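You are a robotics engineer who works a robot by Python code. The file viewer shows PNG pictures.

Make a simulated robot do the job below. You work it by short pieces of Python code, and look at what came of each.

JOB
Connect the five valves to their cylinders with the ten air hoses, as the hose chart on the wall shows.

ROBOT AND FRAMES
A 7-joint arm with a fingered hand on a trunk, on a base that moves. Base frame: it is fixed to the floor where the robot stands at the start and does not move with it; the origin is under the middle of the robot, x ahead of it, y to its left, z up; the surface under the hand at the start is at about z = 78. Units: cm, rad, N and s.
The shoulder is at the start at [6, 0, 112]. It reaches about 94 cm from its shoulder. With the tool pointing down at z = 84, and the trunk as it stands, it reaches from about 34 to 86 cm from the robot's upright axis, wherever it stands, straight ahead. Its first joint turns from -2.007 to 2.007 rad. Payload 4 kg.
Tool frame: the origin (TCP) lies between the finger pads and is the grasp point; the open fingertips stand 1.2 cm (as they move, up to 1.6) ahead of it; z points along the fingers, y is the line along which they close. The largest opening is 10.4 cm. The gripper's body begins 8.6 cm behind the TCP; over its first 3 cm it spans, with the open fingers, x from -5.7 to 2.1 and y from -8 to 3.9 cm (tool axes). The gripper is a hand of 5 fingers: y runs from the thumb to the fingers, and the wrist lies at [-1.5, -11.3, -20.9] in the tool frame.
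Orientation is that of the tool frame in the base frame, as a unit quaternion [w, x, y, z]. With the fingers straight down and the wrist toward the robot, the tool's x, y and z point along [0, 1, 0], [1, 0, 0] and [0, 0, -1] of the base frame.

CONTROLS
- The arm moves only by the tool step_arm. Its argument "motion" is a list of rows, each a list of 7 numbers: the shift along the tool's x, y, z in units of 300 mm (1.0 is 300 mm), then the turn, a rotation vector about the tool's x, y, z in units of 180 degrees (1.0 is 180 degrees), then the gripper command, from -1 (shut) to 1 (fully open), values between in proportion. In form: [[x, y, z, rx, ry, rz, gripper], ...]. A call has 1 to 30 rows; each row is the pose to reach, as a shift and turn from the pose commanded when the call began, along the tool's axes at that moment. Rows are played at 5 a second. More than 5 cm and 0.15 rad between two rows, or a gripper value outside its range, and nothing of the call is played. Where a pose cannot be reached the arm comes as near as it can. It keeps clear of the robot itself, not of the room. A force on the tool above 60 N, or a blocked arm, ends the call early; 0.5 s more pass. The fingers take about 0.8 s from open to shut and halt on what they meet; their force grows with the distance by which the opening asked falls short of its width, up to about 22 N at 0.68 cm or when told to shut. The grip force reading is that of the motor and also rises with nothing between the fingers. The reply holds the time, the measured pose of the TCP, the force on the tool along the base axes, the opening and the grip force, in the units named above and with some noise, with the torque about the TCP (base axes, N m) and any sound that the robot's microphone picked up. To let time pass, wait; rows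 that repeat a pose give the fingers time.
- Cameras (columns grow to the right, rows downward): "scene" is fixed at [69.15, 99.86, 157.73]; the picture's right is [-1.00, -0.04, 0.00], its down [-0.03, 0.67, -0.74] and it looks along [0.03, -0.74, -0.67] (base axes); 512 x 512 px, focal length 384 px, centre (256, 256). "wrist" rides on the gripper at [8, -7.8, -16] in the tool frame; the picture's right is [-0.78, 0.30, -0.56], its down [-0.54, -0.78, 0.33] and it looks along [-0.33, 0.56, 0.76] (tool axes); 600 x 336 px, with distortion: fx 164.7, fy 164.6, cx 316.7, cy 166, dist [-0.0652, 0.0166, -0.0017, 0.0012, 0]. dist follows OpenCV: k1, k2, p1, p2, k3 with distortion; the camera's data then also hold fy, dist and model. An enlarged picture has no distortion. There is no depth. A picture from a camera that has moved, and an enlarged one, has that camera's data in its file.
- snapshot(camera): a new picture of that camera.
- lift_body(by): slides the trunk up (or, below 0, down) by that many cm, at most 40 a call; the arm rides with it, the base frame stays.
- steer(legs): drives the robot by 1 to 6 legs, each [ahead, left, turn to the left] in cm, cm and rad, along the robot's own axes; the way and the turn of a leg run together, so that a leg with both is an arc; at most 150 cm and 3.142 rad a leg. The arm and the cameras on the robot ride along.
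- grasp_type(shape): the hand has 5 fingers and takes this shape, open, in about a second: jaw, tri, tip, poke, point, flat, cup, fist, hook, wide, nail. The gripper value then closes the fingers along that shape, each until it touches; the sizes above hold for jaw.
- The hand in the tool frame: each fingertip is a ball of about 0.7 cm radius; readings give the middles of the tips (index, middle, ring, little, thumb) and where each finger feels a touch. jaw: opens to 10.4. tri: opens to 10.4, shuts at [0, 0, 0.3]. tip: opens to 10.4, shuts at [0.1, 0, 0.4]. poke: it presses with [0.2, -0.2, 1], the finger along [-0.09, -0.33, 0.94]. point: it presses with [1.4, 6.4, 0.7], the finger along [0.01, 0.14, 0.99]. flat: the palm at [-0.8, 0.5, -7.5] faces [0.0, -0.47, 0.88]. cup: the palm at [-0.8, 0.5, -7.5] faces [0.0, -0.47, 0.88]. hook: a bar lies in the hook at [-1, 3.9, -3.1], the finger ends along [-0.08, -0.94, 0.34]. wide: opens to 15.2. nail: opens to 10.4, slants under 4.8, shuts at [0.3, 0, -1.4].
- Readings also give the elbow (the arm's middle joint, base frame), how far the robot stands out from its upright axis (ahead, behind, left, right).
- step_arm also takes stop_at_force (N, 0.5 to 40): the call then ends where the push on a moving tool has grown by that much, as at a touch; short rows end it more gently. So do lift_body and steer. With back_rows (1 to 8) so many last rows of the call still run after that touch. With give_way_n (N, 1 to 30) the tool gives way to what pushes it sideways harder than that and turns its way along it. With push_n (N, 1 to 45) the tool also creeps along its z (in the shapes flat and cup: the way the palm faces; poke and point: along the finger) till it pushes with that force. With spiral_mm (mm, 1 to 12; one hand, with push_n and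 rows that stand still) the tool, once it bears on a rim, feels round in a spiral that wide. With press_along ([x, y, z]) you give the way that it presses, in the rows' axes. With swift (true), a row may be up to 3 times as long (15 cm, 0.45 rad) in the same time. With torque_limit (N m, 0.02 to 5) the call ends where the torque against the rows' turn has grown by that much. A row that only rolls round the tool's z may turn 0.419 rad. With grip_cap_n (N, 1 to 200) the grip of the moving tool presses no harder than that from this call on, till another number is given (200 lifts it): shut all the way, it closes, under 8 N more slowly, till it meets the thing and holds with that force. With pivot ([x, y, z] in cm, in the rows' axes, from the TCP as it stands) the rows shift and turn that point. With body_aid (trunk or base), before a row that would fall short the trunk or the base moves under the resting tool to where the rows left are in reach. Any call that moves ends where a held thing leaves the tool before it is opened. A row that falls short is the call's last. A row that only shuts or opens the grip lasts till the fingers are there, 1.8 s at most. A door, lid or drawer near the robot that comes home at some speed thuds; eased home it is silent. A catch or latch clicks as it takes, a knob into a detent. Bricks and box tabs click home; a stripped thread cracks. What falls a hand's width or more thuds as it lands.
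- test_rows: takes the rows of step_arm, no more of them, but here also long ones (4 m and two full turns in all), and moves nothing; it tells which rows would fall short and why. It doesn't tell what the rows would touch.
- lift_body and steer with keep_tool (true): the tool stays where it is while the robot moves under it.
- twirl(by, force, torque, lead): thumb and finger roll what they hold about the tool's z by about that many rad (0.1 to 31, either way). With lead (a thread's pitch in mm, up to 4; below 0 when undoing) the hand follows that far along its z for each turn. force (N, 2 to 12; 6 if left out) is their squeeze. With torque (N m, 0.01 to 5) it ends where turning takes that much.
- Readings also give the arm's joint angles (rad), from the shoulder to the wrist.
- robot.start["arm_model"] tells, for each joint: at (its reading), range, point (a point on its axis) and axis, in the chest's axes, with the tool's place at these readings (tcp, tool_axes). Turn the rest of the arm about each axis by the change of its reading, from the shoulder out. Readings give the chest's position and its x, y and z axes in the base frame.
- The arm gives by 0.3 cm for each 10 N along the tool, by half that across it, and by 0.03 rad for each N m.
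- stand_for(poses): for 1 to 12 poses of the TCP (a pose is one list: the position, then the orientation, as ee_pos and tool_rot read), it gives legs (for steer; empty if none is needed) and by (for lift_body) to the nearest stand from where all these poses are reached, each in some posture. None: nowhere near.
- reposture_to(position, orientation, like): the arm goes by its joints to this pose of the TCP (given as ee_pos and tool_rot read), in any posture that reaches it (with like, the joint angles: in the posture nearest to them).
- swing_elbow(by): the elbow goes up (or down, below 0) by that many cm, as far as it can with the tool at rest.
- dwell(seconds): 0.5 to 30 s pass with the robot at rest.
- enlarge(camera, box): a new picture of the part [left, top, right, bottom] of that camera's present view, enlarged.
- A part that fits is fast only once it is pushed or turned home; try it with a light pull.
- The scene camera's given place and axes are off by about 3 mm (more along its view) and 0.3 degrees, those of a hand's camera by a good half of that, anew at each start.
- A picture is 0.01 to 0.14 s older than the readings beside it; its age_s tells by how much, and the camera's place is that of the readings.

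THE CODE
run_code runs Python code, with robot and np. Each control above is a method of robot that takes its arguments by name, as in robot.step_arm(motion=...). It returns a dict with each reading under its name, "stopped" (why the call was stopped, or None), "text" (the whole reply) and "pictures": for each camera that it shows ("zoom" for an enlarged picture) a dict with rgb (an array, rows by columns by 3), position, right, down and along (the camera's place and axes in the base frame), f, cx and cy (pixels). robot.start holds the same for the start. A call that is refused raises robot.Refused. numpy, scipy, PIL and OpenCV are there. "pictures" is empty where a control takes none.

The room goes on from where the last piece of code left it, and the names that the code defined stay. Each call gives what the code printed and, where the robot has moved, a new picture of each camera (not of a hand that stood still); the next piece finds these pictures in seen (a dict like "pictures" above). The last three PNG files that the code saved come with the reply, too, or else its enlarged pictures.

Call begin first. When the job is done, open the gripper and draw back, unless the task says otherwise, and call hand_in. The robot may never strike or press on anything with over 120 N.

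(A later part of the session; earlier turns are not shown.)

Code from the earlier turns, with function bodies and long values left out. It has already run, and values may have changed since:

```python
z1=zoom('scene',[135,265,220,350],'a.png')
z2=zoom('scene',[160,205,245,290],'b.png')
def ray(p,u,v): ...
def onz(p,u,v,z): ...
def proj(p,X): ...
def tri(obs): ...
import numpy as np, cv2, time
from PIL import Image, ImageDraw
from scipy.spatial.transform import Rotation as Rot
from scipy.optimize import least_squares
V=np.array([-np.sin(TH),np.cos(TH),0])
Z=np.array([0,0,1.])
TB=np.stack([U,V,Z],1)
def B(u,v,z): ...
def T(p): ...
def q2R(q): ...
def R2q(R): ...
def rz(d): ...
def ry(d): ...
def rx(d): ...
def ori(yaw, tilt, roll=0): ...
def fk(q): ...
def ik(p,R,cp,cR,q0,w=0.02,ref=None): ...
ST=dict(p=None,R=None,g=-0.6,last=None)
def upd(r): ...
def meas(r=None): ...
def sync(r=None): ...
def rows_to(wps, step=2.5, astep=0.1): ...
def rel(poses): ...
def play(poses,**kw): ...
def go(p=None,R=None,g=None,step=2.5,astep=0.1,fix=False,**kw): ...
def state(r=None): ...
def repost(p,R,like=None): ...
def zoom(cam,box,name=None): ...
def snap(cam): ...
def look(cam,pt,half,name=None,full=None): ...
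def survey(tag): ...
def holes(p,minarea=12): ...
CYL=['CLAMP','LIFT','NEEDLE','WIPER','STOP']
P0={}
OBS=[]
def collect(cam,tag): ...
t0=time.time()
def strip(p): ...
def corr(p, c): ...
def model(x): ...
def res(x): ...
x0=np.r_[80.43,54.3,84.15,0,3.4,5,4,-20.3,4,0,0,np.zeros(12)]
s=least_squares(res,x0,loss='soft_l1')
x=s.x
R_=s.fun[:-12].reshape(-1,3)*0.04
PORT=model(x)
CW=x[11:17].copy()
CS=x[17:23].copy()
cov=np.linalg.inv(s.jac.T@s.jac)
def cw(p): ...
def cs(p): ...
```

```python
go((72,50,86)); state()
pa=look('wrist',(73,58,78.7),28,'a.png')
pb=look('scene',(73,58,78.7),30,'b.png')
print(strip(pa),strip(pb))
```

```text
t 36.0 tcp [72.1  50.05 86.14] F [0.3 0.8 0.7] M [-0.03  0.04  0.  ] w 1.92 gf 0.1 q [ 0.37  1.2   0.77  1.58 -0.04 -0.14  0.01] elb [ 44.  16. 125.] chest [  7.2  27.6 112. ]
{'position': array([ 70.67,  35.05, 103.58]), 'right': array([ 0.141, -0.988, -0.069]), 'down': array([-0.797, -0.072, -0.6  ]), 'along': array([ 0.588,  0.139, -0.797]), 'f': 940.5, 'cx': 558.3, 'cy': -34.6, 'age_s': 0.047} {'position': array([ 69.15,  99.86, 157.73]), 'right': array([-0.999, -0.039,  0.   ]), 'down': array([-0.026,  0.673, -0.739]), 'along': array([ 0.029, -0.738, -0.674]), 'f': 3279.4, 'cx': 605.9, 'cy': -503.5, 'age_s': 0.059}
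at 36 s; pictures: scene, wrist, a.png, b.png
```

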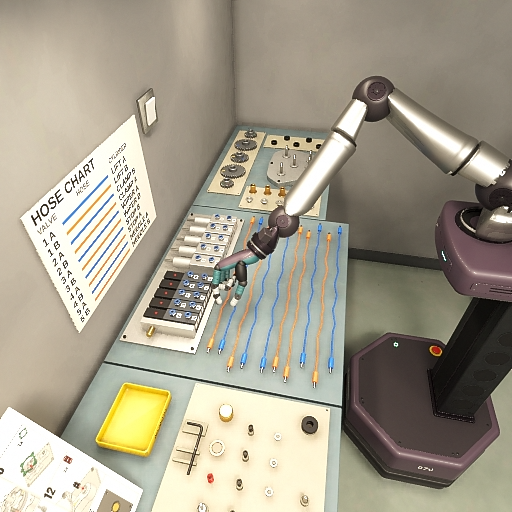

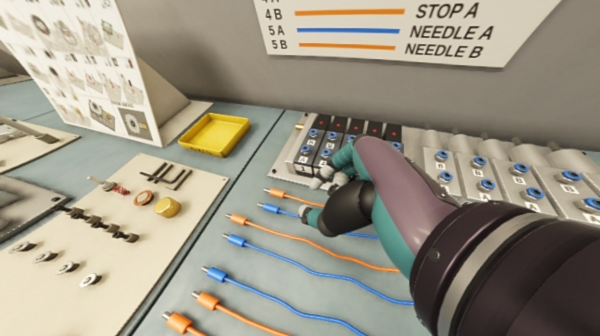

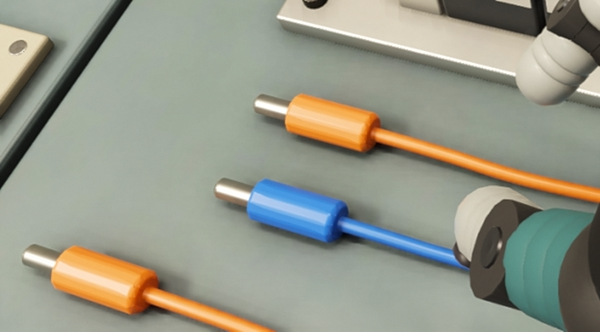

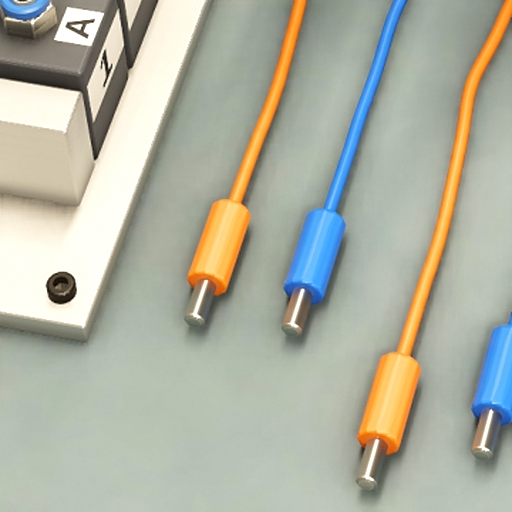

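```python
lib3=r'''
def cmask(im,col):
    hsv=cv2.cvtColor(im,cv2.COLOR_RGB2HSV);h,s,v=[hsv[...,i].astype(int) for i in range(3)]
    if col=='o': m=(h>=5)&(h<=24)&(s>105)&(v>70)
    else: m=(h>=98)&(h<=122)&(s>95)&(v>55)
    return m.astype(np.uint8)
def basis(d):
    a=np.cross(d,[0,0,1.]) if abs(d[2])<0.9 else np.cross(d,[1.,0,0]);a/=np.linalg.norm(a);return a,np.cross(d,a)
ANG=np.linspace(0,2*np.pi,40,endpoint=False)
def cylpts(c,d,prof):
    a,b=basis(d);ring=np.outer(np.cos(ANG),a)+np.outer(np.sin(ANG),b)
    return np.concatenate([c+s*d+r*ring for s,r in prof])
PL=dict(r=0.62,L=2.4,ch=0.1,tip=1.2,rt=0.3)
def sleeve_prof(r=None,L=None):
    r=PL['r'] if r is None else r;L=PL['L'] if L is None else L;ch=PL['ch']
    return [(-L/2,r-ch),(-L/2+ch,r),(L/2-ch,r),(L/2,r-ch)]
from scipy.spatial import ConvexHull
def hull2(p,X):
    uv=proj(p,X);h=ConvexHull(uv);return uv[h.vertices],h.equations
def sdist(eq,pts): return (pts@eq[:,:2].T+eq[:,2]).max(1)
def scale_at(p,c): return p['f']/((c-p['position'])@p['along'])
def edgepts(p,col,c,d,occl=True):
    im=p['rgb'];m=cmask(im,col);sc=scale_at(p,c)
    k=max(3,int(0.12*sc)|1);m=cv2.morphologyEx(m,cv2.MORPH_CLOSE,cv2.getStructuringElement(cv2.MORPH_ELLIPSE,(k,k)))
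    cn,hi=cv2.findContours(m,cv2.RETR_CCOMP,cv2.CHAIN_APPROX_NONE)
    for q,h in zip(cn,hi[0] if hi is not None else []):
        if h[3]>=0 and cv2.contourArea(q)<0.6*sc*sc: cv2.drawContours(m,[q],-1,1,-1)
    k=max(3,int(0.62*sc)|1);mo=cv2.morphologyEx(m,cv2.MORPH_OPEN,cv2.getStructuringElement(cv2.MORPH_ELLIPSE,(k,k)))
    n,lab,st,cen=cv2.connectedComponentsWithStats(mo)
    if n<2: return None,None
    uv=proj(p,c);j=1+np.argmin(np.linalg.norm(cen[1:]-uv,axis=1))
    k=max(3,int(0.3*sc)|1);near=cv2.dilate((lab==j).astype(np.uint8),cv2.getStructuringElement(cv2.MORPH_ELLIPSE,(k,k)))
    cn,_=cv2.findContours(m,cv2.RETR_LIST,cv2.CHAIN_APPROX_NONE)
    pts=np.concatenate([q[:,0] for q in cn]);pts=pts[near[pts[:,1],pts[:,0]]>0]
    return pts+0.5,cen[j]+0.5
def draw_plug(p,c,d,im=None,colr=(0,255,0)):
    im=p['rgb'].copy() if im is None else im
    for prof in (sleeve_prof(),[(PL['L']/2,PL['rt']),(PL['L']/2+PL['tip'],PL['rt'])]):
        h,_=hull2(p,cylpts(c,d,prof));cv2.polylines(im,[np.round((h-.5)*8).astype(np.int32)],True,colr,1,cv2.LINE_AA,3)
    return im
def dirv(az,el): return TB@np.array([np.cos(az)*np.cos(el),np.sin(az)*np.cos(el),np.sin(el)])
def side(ims,name):
    H=max(i.shape[0] for i in ims)
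    Image.fromarray(np.concatenate([np.pad(i,((0,H-i.shape[0]),(0,0),(0,0))) for i in ims],1)).save(name)
'''
exec(lib3)
PA,PB=cw(pa),cs(pb)
X,e=tri([(PA,259,102),(PB,195,319)]);print('tip',T(X),e)
X2,e=tri([(PA,374,135),(PB,236,207)]);print('rear',T(X2),e)
for col,c0 in (('o',B(74.2,58,78.7)),('b',B(71.6,58,78.7))):
    E=[edgepts(p,col,c0,V)[0] for p in (PA,PB)]
    def f(x):
        c=B(*x[:3]);d=dirv(x[3],x[4]);out=[]
        for p,e in zip((PA,PB),E):
            out.append((sdist(hull2(p,cylpts(c,d,sleeve_prof(x[5],x[6])))[1],e)+0.5)/scale_at(p,c)/0.02)
        return np.concatenate(out)
    s=least_squares(f,np.r_[T(c0),np.pi/2,0,0.62,2.4],loss='soft_l1');s=least_squares(f,s.x,loss='cauchy');print(s.x,np.median(abs(s.fun)))
    if col=='o':
        PL['r'],PL['L']=s.x[5:7];c,d=B(*s.x[:3]),dirv(*s.x[3:5])
        side([draw_plug(p,c,d) for p in (PA,PB)],'a.png')
print('plate corner',T(onz(PB,88,340,78.05)),T(onz(PB,213,0,78.05)))
```

```text
tip [74.452 60.311 78.547] [0.079, 0.079]
rear [74.382 56.434 78.515] [0.084, 0.084]
[74.419 57.606 78.4    1.426 -0.56   0.611  2.762] 1.1672622727063002
[71.672 57.486 78.663  1.612  0.16   0.588  2.55 ] 1.2439114860146003
plate corner [77.257 61.27  78.05 ] [77.237 48.926 78.05 ]
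at 36 s; pictures: a.png
```

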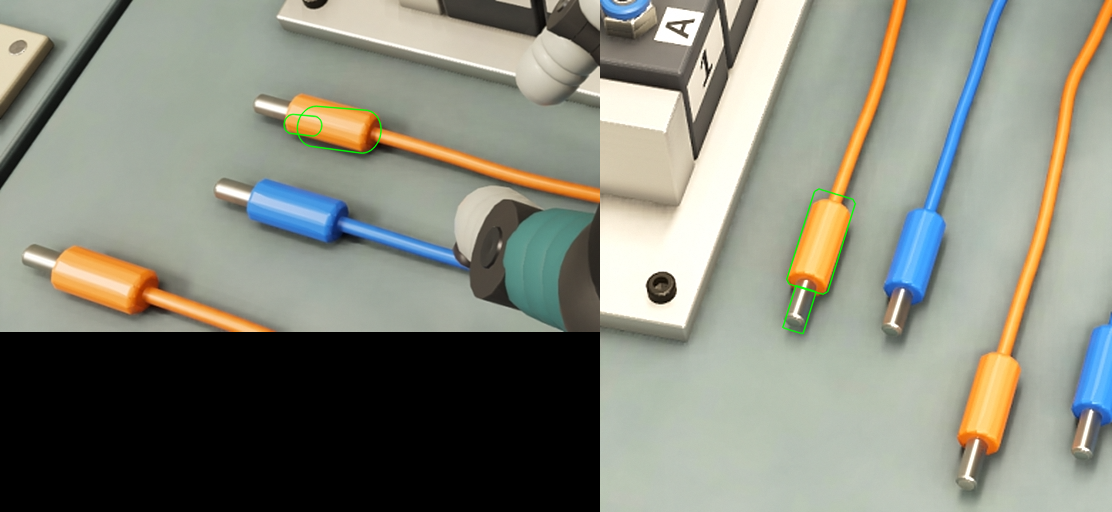

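```python
ims=[]
for p in (PA,PB):
    im=p['rgb'].copy()
    for col,c0 in (('o',B(74.2,58,78.7)),('b',B(71.6,58,78.7))):
        im[cmask(p['rgb'],col)>0]=(255,255,0)
        e=edgepts(p,col,c0,V)[0].astype(int);im[e[:,1],e[:,0]]=(255,0,0)
    ims.append(im)
side(ims,'a.png')
hsv=cv2.cvtColor(PA['rgb'],cv2.COLOR_RGB2HSV);print(hsv[95:150:2,330].T)
hsv=cv2.cvtColor(PB['rgb'],cv2.COLOR_RGB2HSV);print(hsv[245,192:250:2].T)
```

```text
[[ 44  38  20  14  15  16  17  17  17  17  17  17  16  17  16  17  17  17  17  17  16  16  15  14  12  17  39  39]
 [ 19  20  40 141 198 192 174 168 165 152 134 107 101  98  92 112 137 157 160 173 197 217 220 206 164  58  28  30]
 [144 138 141 199 232 241 248 248 246 249 248 252 251 249 254 248 246 244 246 246 241 232 231 212 123  62  63  84]]
[[ 35  32  20  14  15  16  18  19  19  19  20  21  21  20  21  21  20  20  19  19  19  18  16  15  14  13  23  33  38]
 [ 21  24  49 148 205 207 186 167 159 158 141 120 113 120 120 127 147 158 172 173 174 190 211 219 187 120  29  27  26]
 [144 137 135 208 251 251 255 255 255 252 255 255 255 253 255 255 251 255 252 255 255 255 254 252 214  89  78  96 119]]
at 36 s; pictures: a.png
```

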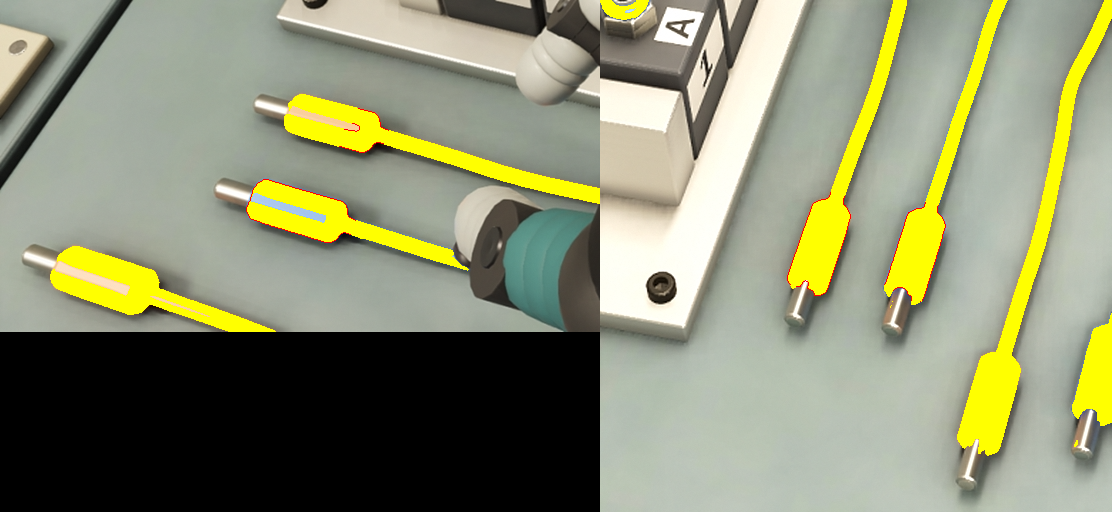

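```python
def cmask(im,col):
    hsv=cv2.cvtColor(im,cv2.COLOR_RGB2HSV);h,s,v=[hsv[...,i].astype(int) for i in range(3)]
    if col=='o': m=(h>=5)&(h<=24)&(((s>125)&(v>70))|((s>72)&(v>225)))
    else: m=(h>=96)&(h<=122)&(((s>110)&(v>55))|((s>55)&(v>190)))
    return m.astype(np.uint8)
ims=[]
for col,c0 in (('o',B(74.2,58,78.7)),('b',B(71.6,58,78.7)),('o',B(68.1,62.2,78.7))):
    E=[edgepts(p,col,c0,V)[0] for p in (PA,PB)]
    def f(x):
        c=B(*x[:3]);d=dirv(x[3],x[4]);out=[]
        for p,e in zip((PA,PB),E):
            out.append((sdist(hull2(p,cylpts(c,d,sleeve_prof(x[5],x[6])))[1],e)+0.5)/scale_at(p,c)/0.02)
        return np.concatenate(out)
    s=least_squares(f,np.r_[T(c0),np.pi/2,0,0.62,2.4],loss='soft_l1');s=least_squares(f,s.x,loss='cauchy');print(s.x,np.median(abs(s.fun)))
    PL['r'],PL['L']=s.x[5:7];c,d=B(*s.x[:3]),dirv(*s.x[3:5])
    ims=[draw_plug(p,c,d,im) for p,im in zip((PA,PB),ims or [None,None])]
side(ims,'a.png')
```

```text
[74.448 57.752 78.615  1.606  0.083  0.606  2.562] 1.668701429418979
[71.674 57.492 78.654  1.61   0.159  0.581  2.559] 1.121338765829329
[68.456 61.75  78.601  1.582  0.104  0.598  2.544] 1.3559776980053497
at 36 s; pictures: a.png
```

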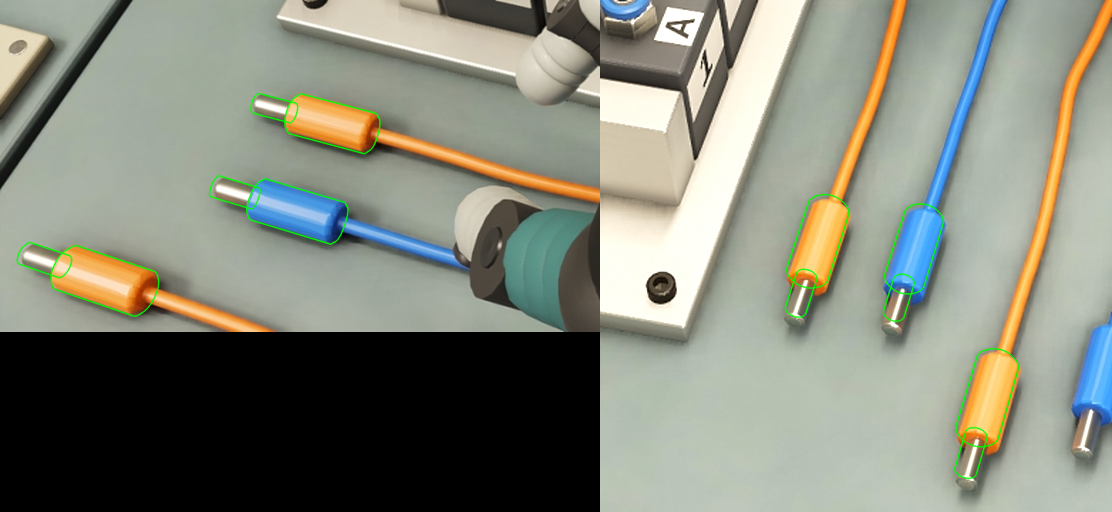

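```python
PL.update(r=0.6,L=2.55,tip=1.25)
G=np.array([-0.03,-0.08,0.42])
def gw(w): return (w+0.17)/5.24-1
def servo(p,R,tol=0.04,n=3,rot=True):
    # p in base frame: wanted MEASURED pose
    for i in range(n):
        mp,mR=meas();e=p-mp;er=Rot.from_matrix(R@mR.T).as_rotvec()*(1 if rot else 0)
        if np.linalg.norm(e)<tol and np.linalg.norm(er)<0.006: break
        if np.linalg.norm(e)>1.5: print('servo: far',e);break
        r=play([(ST['p']+e,Rot.from_rotvec(er).as_matrix()@ST['R'],ST['g'])]*2)
        if r['stopped']: break
    return T(p-meas()[0])
def fit_flat(ps,col,c0,az0,z=78.6,name=None,free=False):
    E=[edgepts(p,col,B(*c0),None) for p in ps]
    cen=onz(ps[0],*E[0][1],z);E=[e[0] for e in E]
    def f(x):
        c=B(x[0],x[1],x[3] if free else z);d=dirv(x[2],x[4] if free else 0);out=[]
        for p,e in zip(ps,E):
            out.append((sdist(hull2(p,cylpts(c,d,sleeve_prof()))[1],e)+0.5)/scale_at(p,c)/0.02)
        return np.concatenate(out)
    x0=np.r_[T(cen)[:2],np.radians(az0)]
    if free: x0=np.r_[x0,z,0]
    s=least_squares(f,x0,loss='soft_l1');s=least_squares(f,s.x,loss='cauchy');x=s.x
    c=np.array([x[0],x[1],x[3] if free else z]);d=dirv(x[2],x[4] if free else 0)
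    if name: side([draw_plug(p,B(*c),d) for p in ps],name)
    print('plug',c.round(2),'az',np.degrees(x[2]).round(1),'el',np.degrees(x[4]).round(1) if free else 0,'res',np.median(abs(s.fun)).round(2))
    return c,np.degrees(x[2])
fit_flat([PB],'o',(74.4,57.7,78.6),90)
c,az=fit_flat([PA],'o',(74.4,57.7,78.6),90,name='c.png')
Rg=ori(az-90,40);pg=B(*c)-Rg@G
go(T(pg)+[0,0,4],Rg,gw(1.65));go(T(pg)+[0,0,1.6],step=1);print(servo(pg+1.6*Z,Rg));state()
look('wrist',c+[0,0,.7],28,'a.png');look('scene',c+[0,0,.7],30,'b.png');print(ST['last']['fingertips'])
```

```text
plug [74.35 57.9  78.6 ] az 90.0 el 0 res 0.52
plug [74.46 57.76 78.6 ] az 89.9 el 0 res 0.59
[-0.12   0.11  -0.069]
t 40.0 tcp [74.66 57.41 80.61] F [-1.7  0.8 -0.5] M [ 0.02  0.   -0.08] w 1.68 gf 0.2 q [ 0.14  1.36  0.7   1.34  0.01 -0.17  0.03] elb [ 47.  22. 120.] chest [  7.1  27.5 111.9]
[[-0.07, 1.53, 0.46], [-0.93, -0.42, -4.7], [-2.53, -0.74, -5.51], [-3.62, -0.87, -6.24], [0.03, -1.7, 0.28]]
at 40 s; pictures: scene, wrist, c.png, a.png, b.png
```

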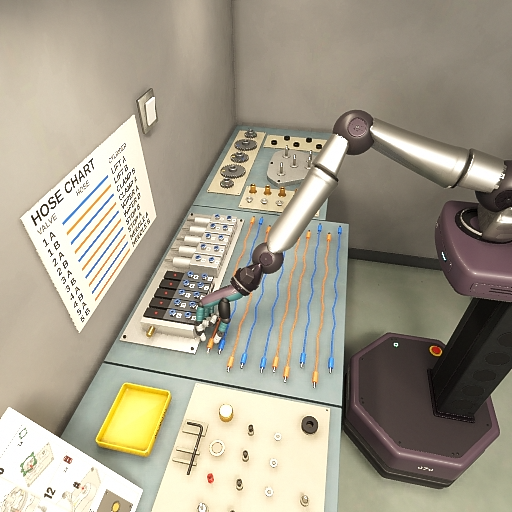

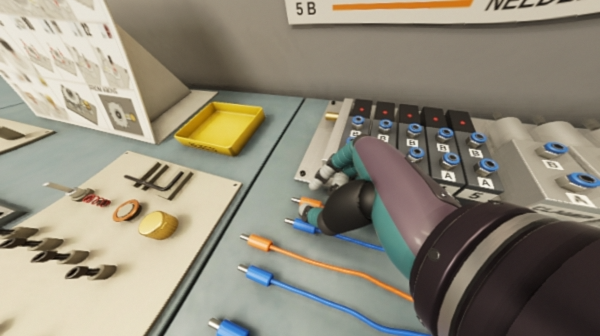

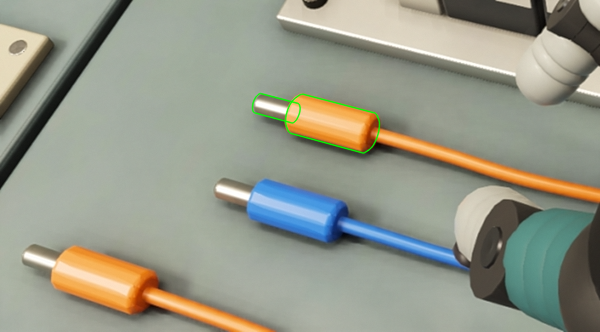

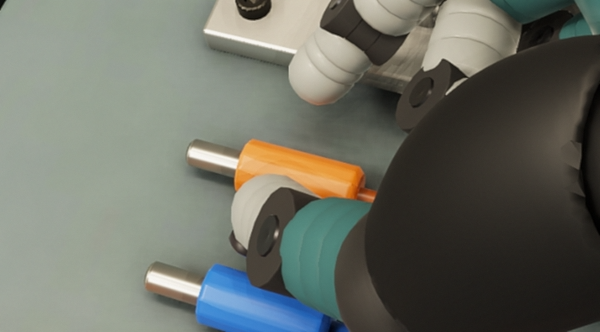

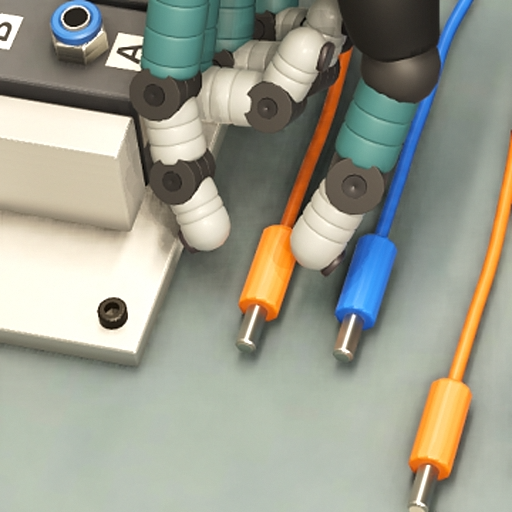

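```python
r=upd(robot.dwell(seconds=1));print(r['text'])
look('scene',(77,53,82),45,'b.png');print(T(ST['p']))
```

```text
t: 41.0
ee_pos: [82.81, 44.85, 80.61]
tool_rot: [-0.224, 0.715, 0.608, 0.262]
wrist_force: [-2.4, -0.4, -1.1]
mean force: [-1.0, 0.29, -0.37]
moment: [0.0, -0.01, -0.02]
width: 1.68
gripper_force: 0.2
shape: tip
fingertips: [[-0.07, 1.53, 0.46], [-0.78, -0.42, -4.83], [-2.53, -0.74, -5.51], [-3.62, -0.87, -6.24], [0.03, -1.7, 0.28]]
joint angles: [0.138, 1.356, 0.702, 1.34, 0.007, -0.164, 0.031]
elbow: [49.86, 14.77, 119.54]
trunk travel left (down, up): [-70.0, 29.0]
robot x, y, heading: [11.28, 25.95, -0.159]
stands out: [71.9, 27.6, 31.4, 27.6]
chest position: [11.4, 26.06, 111.9]
chest axes: [[0.9874, -0.1585, -0.0021], [0.1585, 0.9874, -0.0009], [0.0022, 0.0006, 1.0]]
[74.652 57.496 80.594]
at 41 s; pictures: scene, wrist, b.png
```

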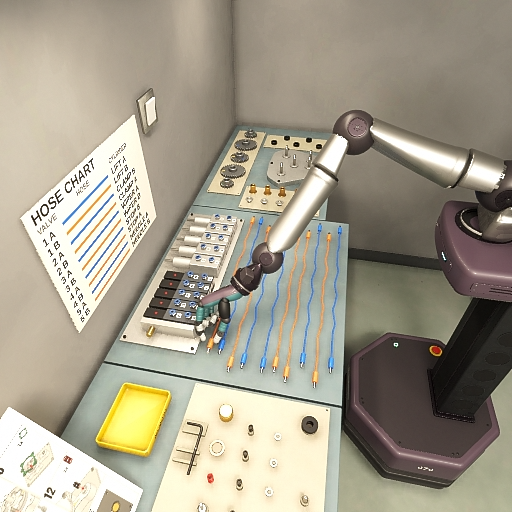

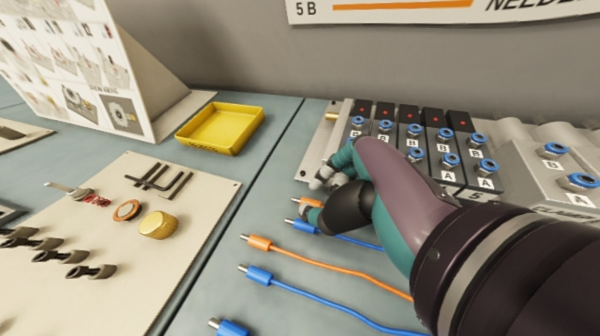

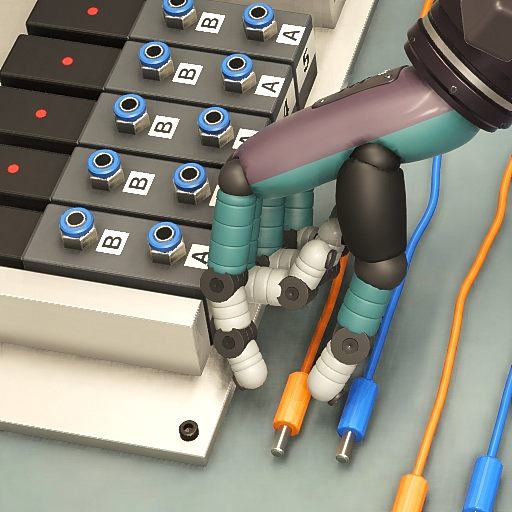

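```python
Rg=ori(az-90-8,40);pg=B(*c)-Rg@G
go(T(pg)+[-0.3,0,3.5],Rg,step=1);go(T(pg)+[0,0,1.0],step=1);print(servo(pg+1.0*Z,Rg));r=upd(robot.dwell(seconds=.6));state()
keep=(ST['p'].copy(),ST['R'].copy())
r=go(T(ST['p'])-[0,0,1.3],step=0.15,stop_at_force=2.5);state();print(r['text'])
look('wrist',c,28,'a.png');look('scene',c+[0,0,.7],30,'b.png')
```

```text
[ 0.109  0.154 -0.049]
t 45.6 tcp [74.39 57.35 80.01] F [-0.1 -0.1  0.2] M [-0.    0.01  0.  ] w 1.68 gf 0.2 q [ 0.03  1.29  0.56  1.4   0.1  -0.31  0.19] elb [ 47.  27. 122.] chest [  7.2  27.6 112. ]
STOPPED: stopped in row 8: the force on the tool changed by as much as was asked; the commanded pose now lies on the row's line, as far along as the tool got
t 47.7 tcp [74.45 57.39 79.16] F [-0.1 -0.4  1.6] M [0.01 0.03 0.03] w 1.73 gf 0.0 q [ 0.03  1.31  0.56  1.38  0.09 -0.32  0.19] elb [ 47.  27. 121.] chest [  7.1  27.6 112. ]
t: 47.7
ee_pos: [82.6, 44.88, 79.16]
tool_rot: [-0.204, 0.756, 0.557, 0.276]
wrist_force: [-0.2, -0.4, 1.6]
moment: [0.02, 0.03, 0.03]
width: 1.73
gripper_force: 0.0
shape: tip
fingertips: [[-0.07, 1.53, 0.46], [-0.93, -0.43, -4.62], [-2.53, -0.74, -5.51], [-3.62, -0.87, -6.24], [0.03, -1.7, 0.28]]
touch: [-, -, -, -, [-0.46, -1.89, 1.15]]
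joint angles: [0.026, 1.314, 0.559, 1.384, 0.089, -0.316, 0.188]
elbow: [50.58, 18.73, 120.87]
joints allow a turn about the tool's z of: [2.094, -0.524]
trunk travel left (down, up): [-70.1, 28.9]
robot x, y, heading: [11.28, 25.95, -0.159]
stands out: [71.5, 27.6, 31.7, 27.6]
chest position: [11.42, 26.09, 112.0]
chest axes: [[0.9874, -0.1585, -0.002], [0.1585, 0.9874, -0.001], [0.0022, 0.0007, 1.0]]
stopped in row 8: the force on the tool changed by as much as was asked; the commanded pose now lies on the row's line, as far along as the tool got
at 48 s; pictures: scene, wrist, a.png, b.png
```

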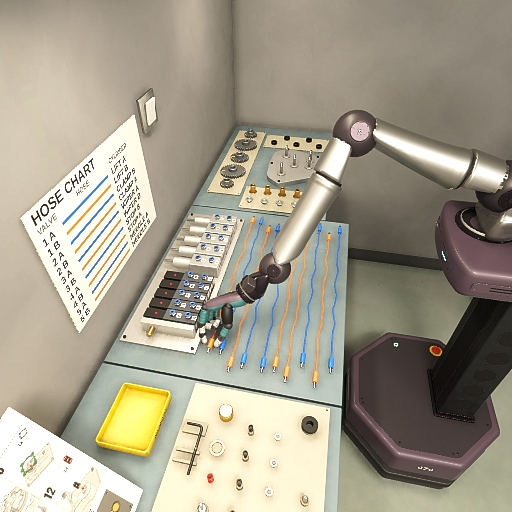

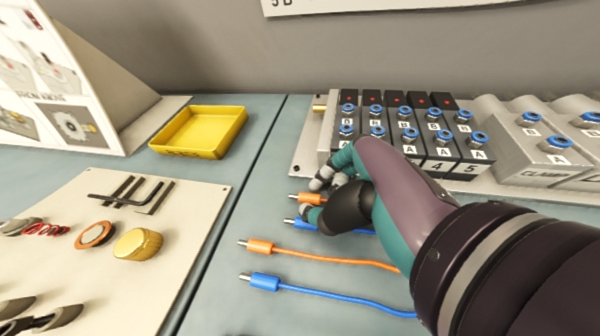

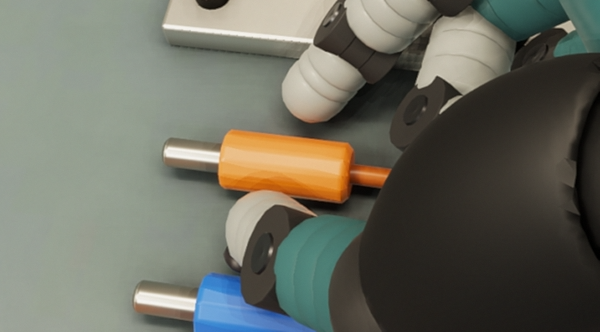

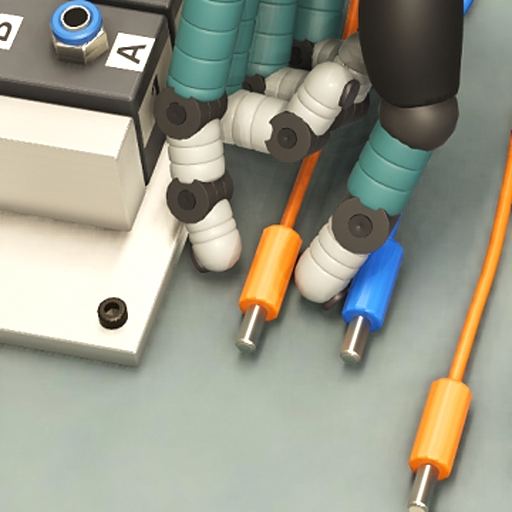

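```python
r=play([(ST['p'],ST['R'],-1)]*1,grip_cap_n=6);r=upd(robot.dwell(seconds=.6));state();print(r['fingertips'],r.get('touch'))
look('wrist',c,28,'a.png');look('scene',c+[0,0,.7],30,'b.png')
```

```text
t 49.7 tcp [74.42 57.43 79.09] F [ 0.  -0.4  0.1] M [-0.02  0.02  0.01] w 0.92 gf 2.9 q [ 0.03  1.31  0.56  1.39  0.09 -0.32  0.19] elb [ 47.  27. 121.] chest [  7.2  27.6 112. ]
[[0.13, 0.92, 0.35], [-0.89, -0.27, -5.3], [-2.53, -0.56, -6.09], [-3.61, -0.64, -6.68], [0.03, -1.22, 0.28]] [[-0.15, 0.48, 0.5], None, None, None, [-0.02, -0.67, 0.43]]
at 50 s; pictures: scene, wrist, a.png, b.png
```

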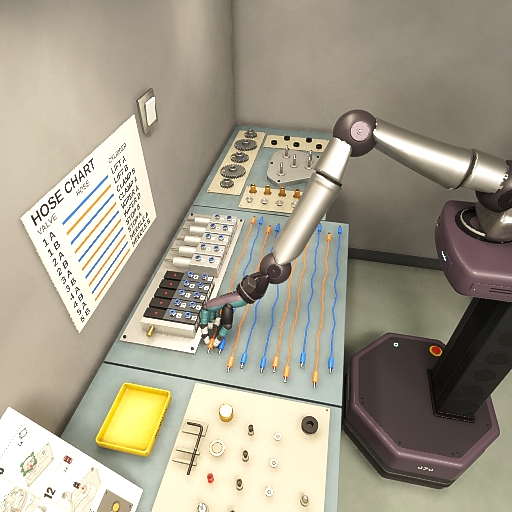

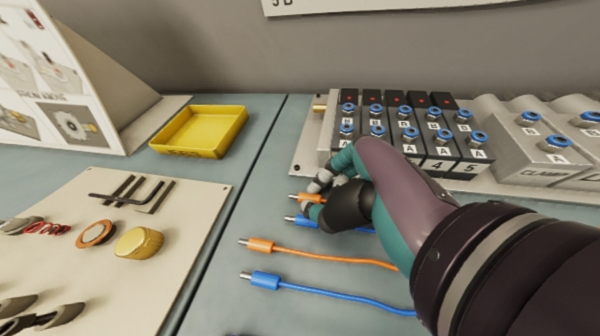

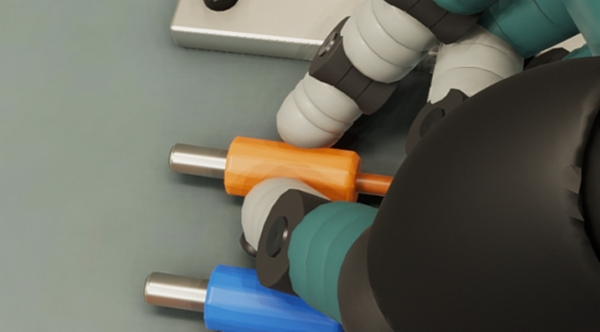

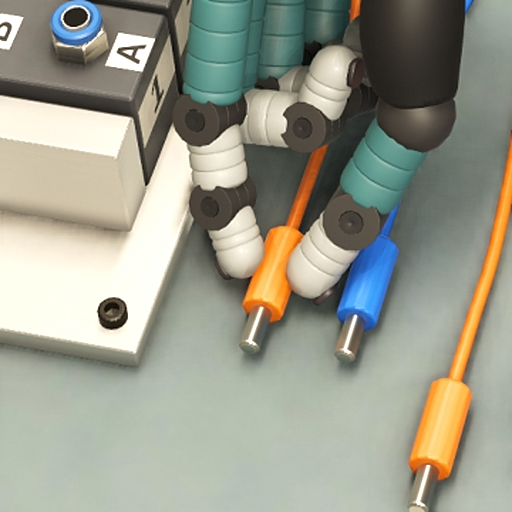

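```python
r=play([(ST['p'],ST['R'],-1)]*3,grip_cap_n=20);state();print(r['fingertips'],r.get('touch'))
r=go(T(ST['p'])+[-0.8,0,3],step=0.8);state();print(r['fingertips'],r.get('touch'))
cc=T(meas()[0]+meas()[1]@G)
pa=look('wrist',cc,28,'a.png');pb=look('scene',cc,30,'b.png')
```

```text
t 50.6 tcp [74.43 57.43 79.12] F [-0.4 -0.5  0.3] M [ 0.01 -0.01  0.01] w 0.7 gf 9.0 q [ 0.03  1.31  0.56  1.39  0.09 -0.32  0.19] elb [ 47.  27. 121.] chest [  7.1  27.6 112. ]
[[0.12, 0.76, 0.45], [-0.87, -0.31, -5.69], [-2.48, -0.49, -6.47], [-3.72, -0.49, -7.01], [0.03, -1.22, 0.28]] [[-0.03, 0.46, 0.52], None, None, None, [-0.11, -0.68, 0.47]]
STOPPED: stopped in row 4: the held thing left the tool; the commanded pose is now the measured one
t 51.8 tcp [74.2  57.41 80.66] F [ 0.4 -0.1 -0.3] M [-0.    0.02  0.  ] w 0.0 gf 11.2 q [ 0.03  1.27  0.56  1.42  0.11 -0.32  0.19] elb [ 46.  26. 122.] chest [  7.2  27.6 112. ]
[[0.22, 0.19, 0.33], [-0.83, -0.41, -4.78], [-2.41, -0.73, -5.48], [-3.61, -0.8, -6.22], [-0.04, -0.91, 0.39]] None
at 52 s; pictures: scene, wrist, a.png, b.png
```

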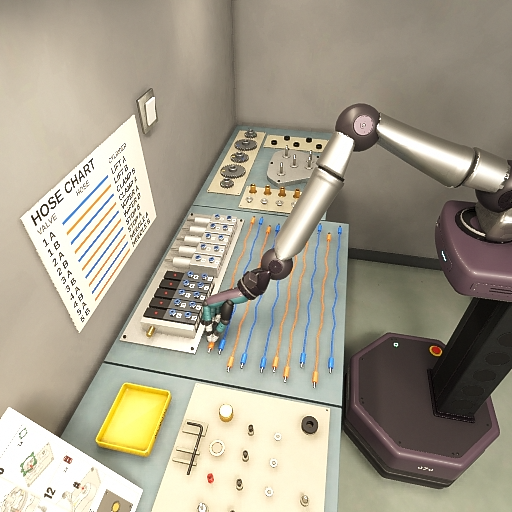

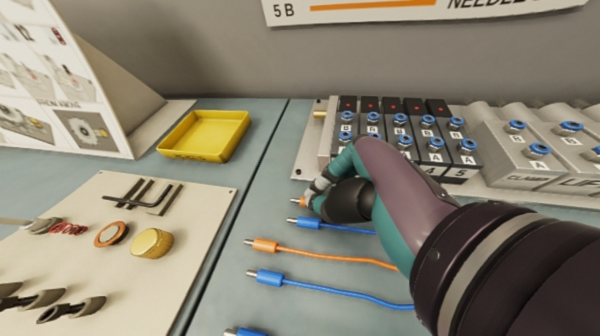

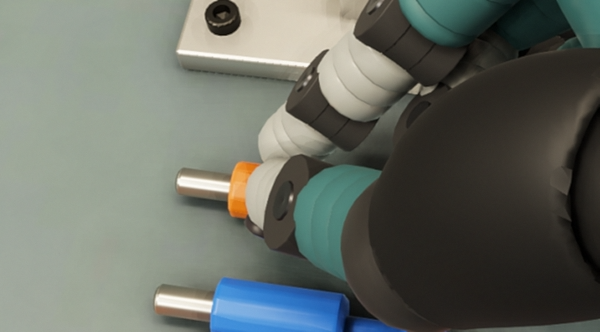

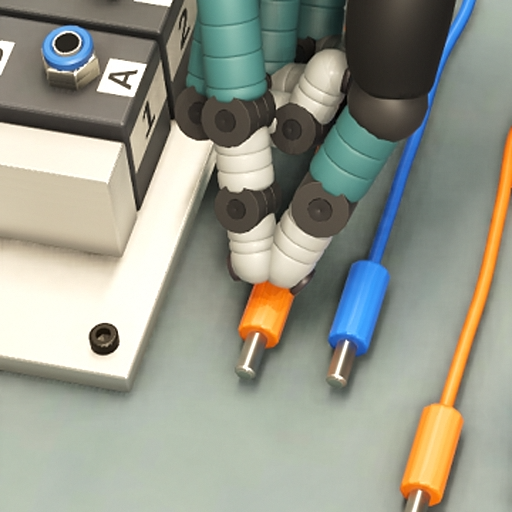

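```python
ST['g']=-1
go(T(ST['p'])+[-1,0,3],g=-0.7,step=1)
go((64,60,92),ori(9,42))
r=upd(robot.grasp_type(shape='nail'));ST['g']=1;print(r['width'],r['fingertips'])
ims=[]
for g in (-0.3,-0.55,-0.75,-0.9):
    r=play([(ST['p'],ST['R'],g)]*2,grip_cap_n=5);print(g,r['width'],r['fingertips'])
    p=look('scene',T(meas()[0]+meas()[1]@[0,0,-2]),25);im=p['rgb'].copy()
    mp,mR=meas()
    for X in [r['fingertips'][0],r['fingertips'][4],[0,0,0]]:
        uv=proj(cs(p),mp+mR@np.array(X));cv2.circle(im,tuple(int(a) for a in uv),3,(255,0,0),-1)
    ims.append(im)
side(ims[:2],'a.png');side(ims[2:],'b.png')
```

```text
9.63 [[0.0, 5.61, 0.32], [-0.87, -0.38, -4.73], [-2.41, -0.73, -5.48], [-3.61, -0.8, -6.22], [-0.1, -5.79, 0.19]]
-0.3 3.67 [[0.22, 2.48, -1.4], [-0.77, -0.5, -4.61], [-2.41, -0.73, -5.48], [-3.68, -0.96, -6.14], [0.1, -2.68, -1.45]]
-0.55 2.24 [[0.3, 1.96, -1.37], [-0.9, -0.34, -4.76], [-2.41, -0.73, -5.48], [-3.71, -0.8, -6.21], [0.12, -1.87, -1.54]]
-0.75 1.45 [[0.29, 1.33, -1.4], [-0.9, -0.34, -4.76], [-2.41, -0.73, -5.48], [-3.59, -0.91, -6.24], [0.18, -1.48, -1.48]]
-0.9 0.64 [[0.37, 1.05, -1.47], [-0.93, -0.31, -4.84], [-2.41, -0.73, -5.48], [-3.56, -0.75, -6.23], [0.35, -1.02, -1.51]]
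at 65 s; pictures: scene, wrist, a.png, b.png
```

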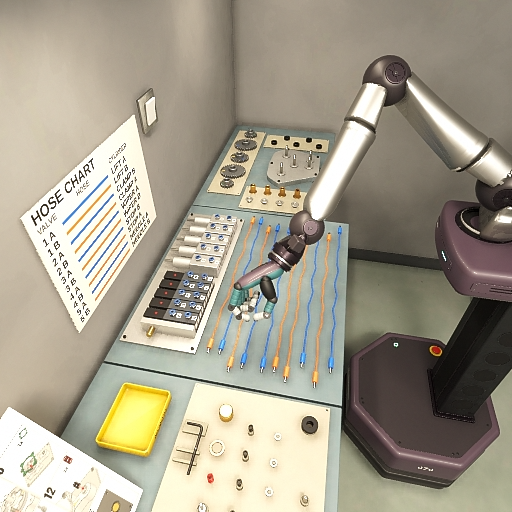

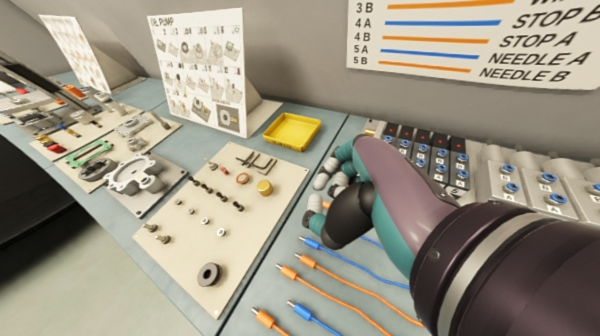

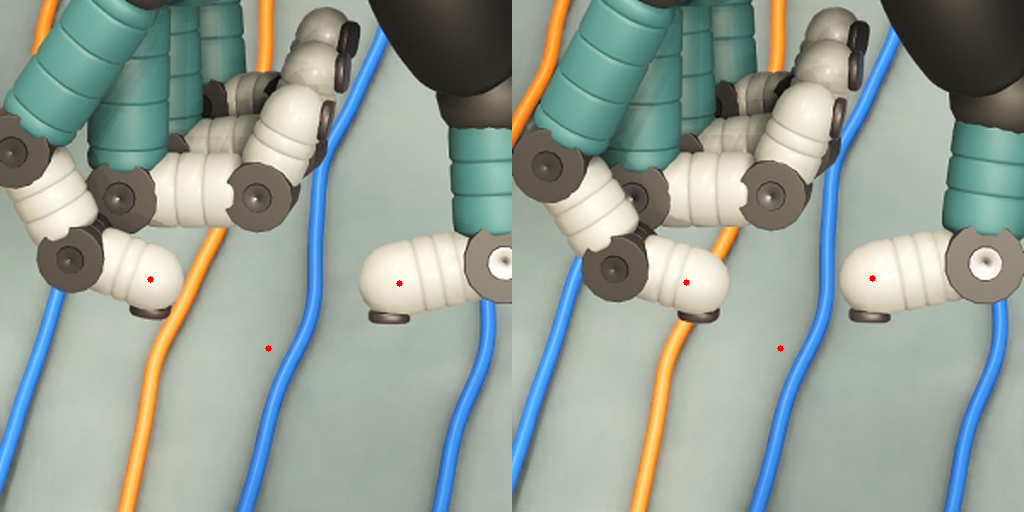

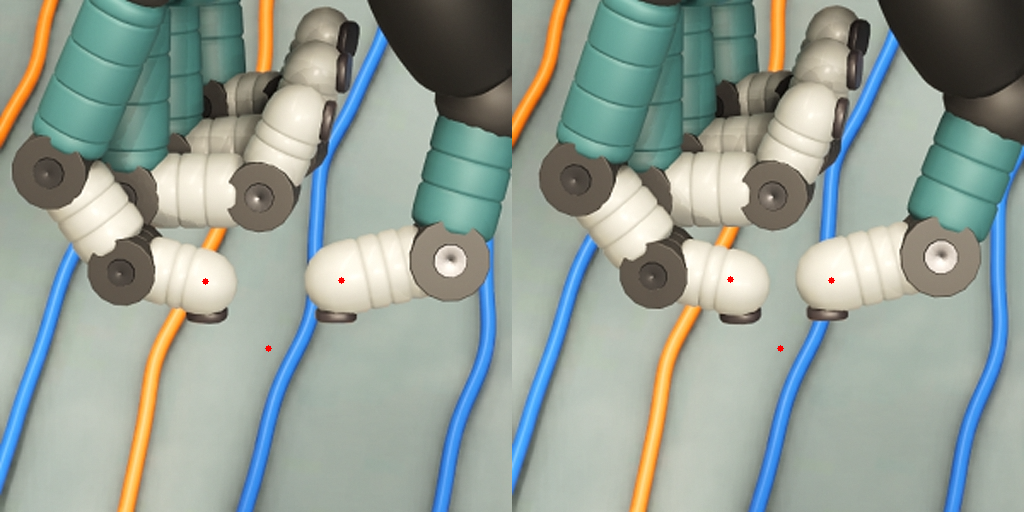

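```python
r=upd(robot.grasp_type(shape='tip'));ST['g']=1
go((66,54,86),ori(0,40),gw(1.9))
pa=cw(look('wrist',(68.4,61.75,78.6),28))
c,az=fit_flat([pa],'o',(68.4,61.75,78.6),90,name='c.png')
G=np.array([0,-0.12,0.42])
def down(): return [float(a) for a in ST['R'].T@(-Z)]
def fing(r=None):
    r=ST['last'] if r is None else r
    t=r.get('touch');print('  w',r['width'],'gf',r['gripper_force'],'idx',r['fingertips'][0],'thb',r['fingertips'][4],'touch',t)
Rg=ori(az-90,40);pg=B(*c)-Rg@G
go(T(pg)+[0,0,3.5],Rg);go(T(pg)+[0,0,1.0],step=1);print(servo(pg+1.0*Z,Rg,n=2))
r=go(T(ST['p'])-[0,0,1.5],step=0.15,stop_at_force=2.5);state();fing()
r=play([(ST['p'],ST['R'],ST['g'])]*5,push_n=6,press_along=down());state();fing()
r=play([(ST['p'],ST['R'],-1)]*5,push_n=6,press_along=down(),grip_cap_n=5);state();fing()
look('wrist',c,28,'a.png');look('scene',c+[0,0,.7],25,'b.png')
```

```text
plug [68.4  61.84 78.6 ] az 89.7 el 0 res 0.5
[-0.01  -0.01  -0.088]
STOPPED: stopped in row 8: the force on the tool changed by as much as was asked; the commanded pose now lies on the row's line, as far along as the tool got
t 74.4 tcp [68.62 61.52 79.21] F [-0.5 -0.5  0.7] M [ 0.02 -0.08 -0.03] w 2.02 gf 0.2 q [ 0.02  1.31  0.62  1.5   0.02 -0.35  0.16] elb [ 47.  27. 121.] chest [  7.1  27.6 112. ]
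  w 2.02 gf 0.2 idx [0.0, 1.65, 0.41] thb [-0.05, -1.81, 0.3] touch [[-0.46, 1.8, 1.09], None, None, None, None]
t 76.1 tcp [68.6  61.62 79.1 ] F [-0.4 -0.5  4. ] M [-0.01  0.01  0.02] w 2.14 gf 1.9 q [ 0.02  1.31  0.62  1.49  0.02 -0.35  0.16] elb [ 47.  27. 121.] chest [  7.2  27.6 112.1]
  w 2.14 gf 1.9 idx [0.12, 1.37, 0.29] thb [0.19, -1.47, 0.14] touch [[-0.36, 1.38, 0.99], None, None, None, [-0.42, -1.65, 1.02]]
t 77.2 tcp [68.56 61.72 79.05] F [-0.7  0.2  4.8] M [0.04 0.01 0.01] w 1.84 gf 4.4 q [ 0.02  1.32  0.62  1.49  0.01 -0.35  0.16] elb [ 47.  27. 121.] chest [  7.1  27.5 112.1]
  w 1.84 gf 4.4 idx [0.02, 1.03, 0.24] thb [0.18, -1.21, 0.15] touch [[-0.24, 0.88, 0.69], None, None, None, [-0.24, -1.07, 0.87]]
at 77 s; pictures: scene, wrist, c.png, a.png, b.png
```

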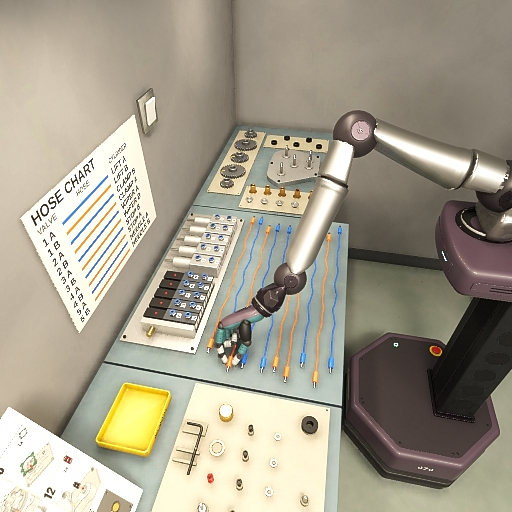

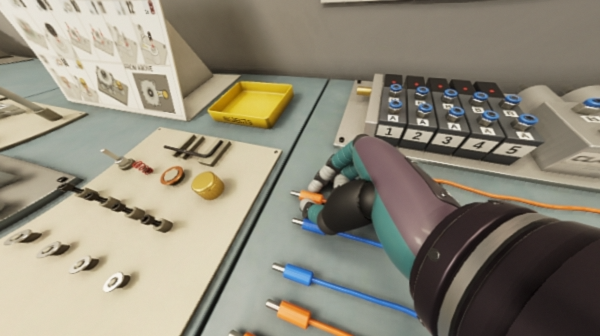

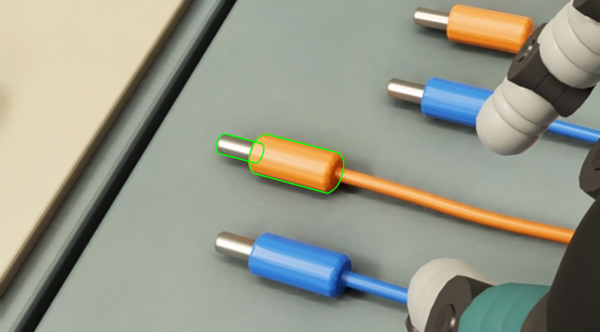

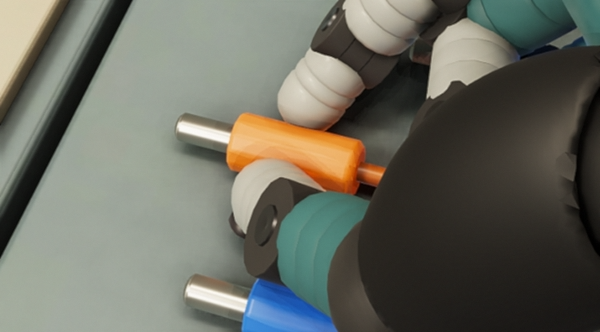

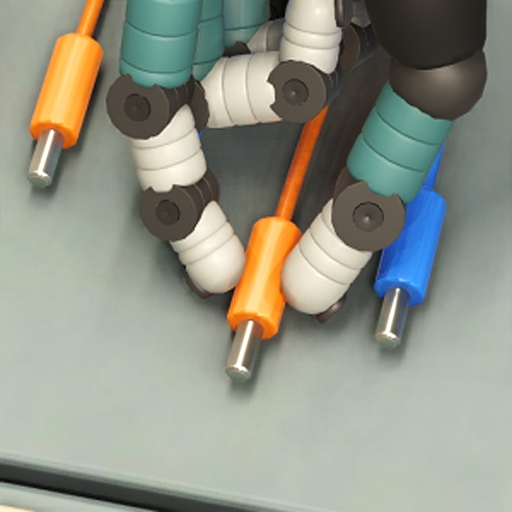

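```python
for i in range(3):
    r=go(T(ST['p'])+[0,0,0.5],step=0.25);state();fing()
    if r['stopped']:break
cc=T(meas()[0]+meas()[1]@G)
pa=look('wrist',cc,28,'a.png');pb=look('scene',cc,25,'b.png')
```

```text
t 78.2 tcp [68.58 61.66 79.2 ] F [ 0.8 -0.9  0. ] M [0.01 0.01 0.01] w 1.41 gf 2.9 q [ 0.02  1.31  0.62  1.5   0.02 -0.35  0.16] elb [ 47.  27. 122.] chest [  7.2  27.6 112.1]
  w 1.41 gf 2.9 idx [0.08, 1.31, 0.25] thb [0.02, -1.16, 0.22] touch None
t 79.1 tcp [68.48 61.67 79.73] F [ 0.2 -0.1  0.7] M [-0.01 -0.03  0.02] w 1.18 gf 0.2 q [ 0.01  1.29  0.62  1.5   0.03 -0.35  0.16] elb [ 47.  27. 122.] chest [  7.2  27.6 112.1]
  w 1.18 gf 0.2 idx [0.17, 0.93, 0.25] thb [0.03, -0.85, 0.2] touch None
STOPPED: stopped in row 1: the held thing left the tool; the commanded pose is now the measured one
t 79.8 tcp [68.41 61.69 79.98] F [0.3 0.2 0.8] M [ 0.01  0.01 -0.02] w 0.01 gf 2.9 q [ 0.01  1.29  0.62  1.5   0.03 -0.35  0.16] elb [ 46.  27. 122.] chest [  7.2  27.6 112.1]
  w 0.01 gf 2.9 idx [0.14, 0.73, 0.43] thb [0.01, -0.66, 0.4] touch [None, None, None, None, [-0.22, -0.26, 0.75]]
at 80 s; pictures: scene, wrist, a.png, b.png
```

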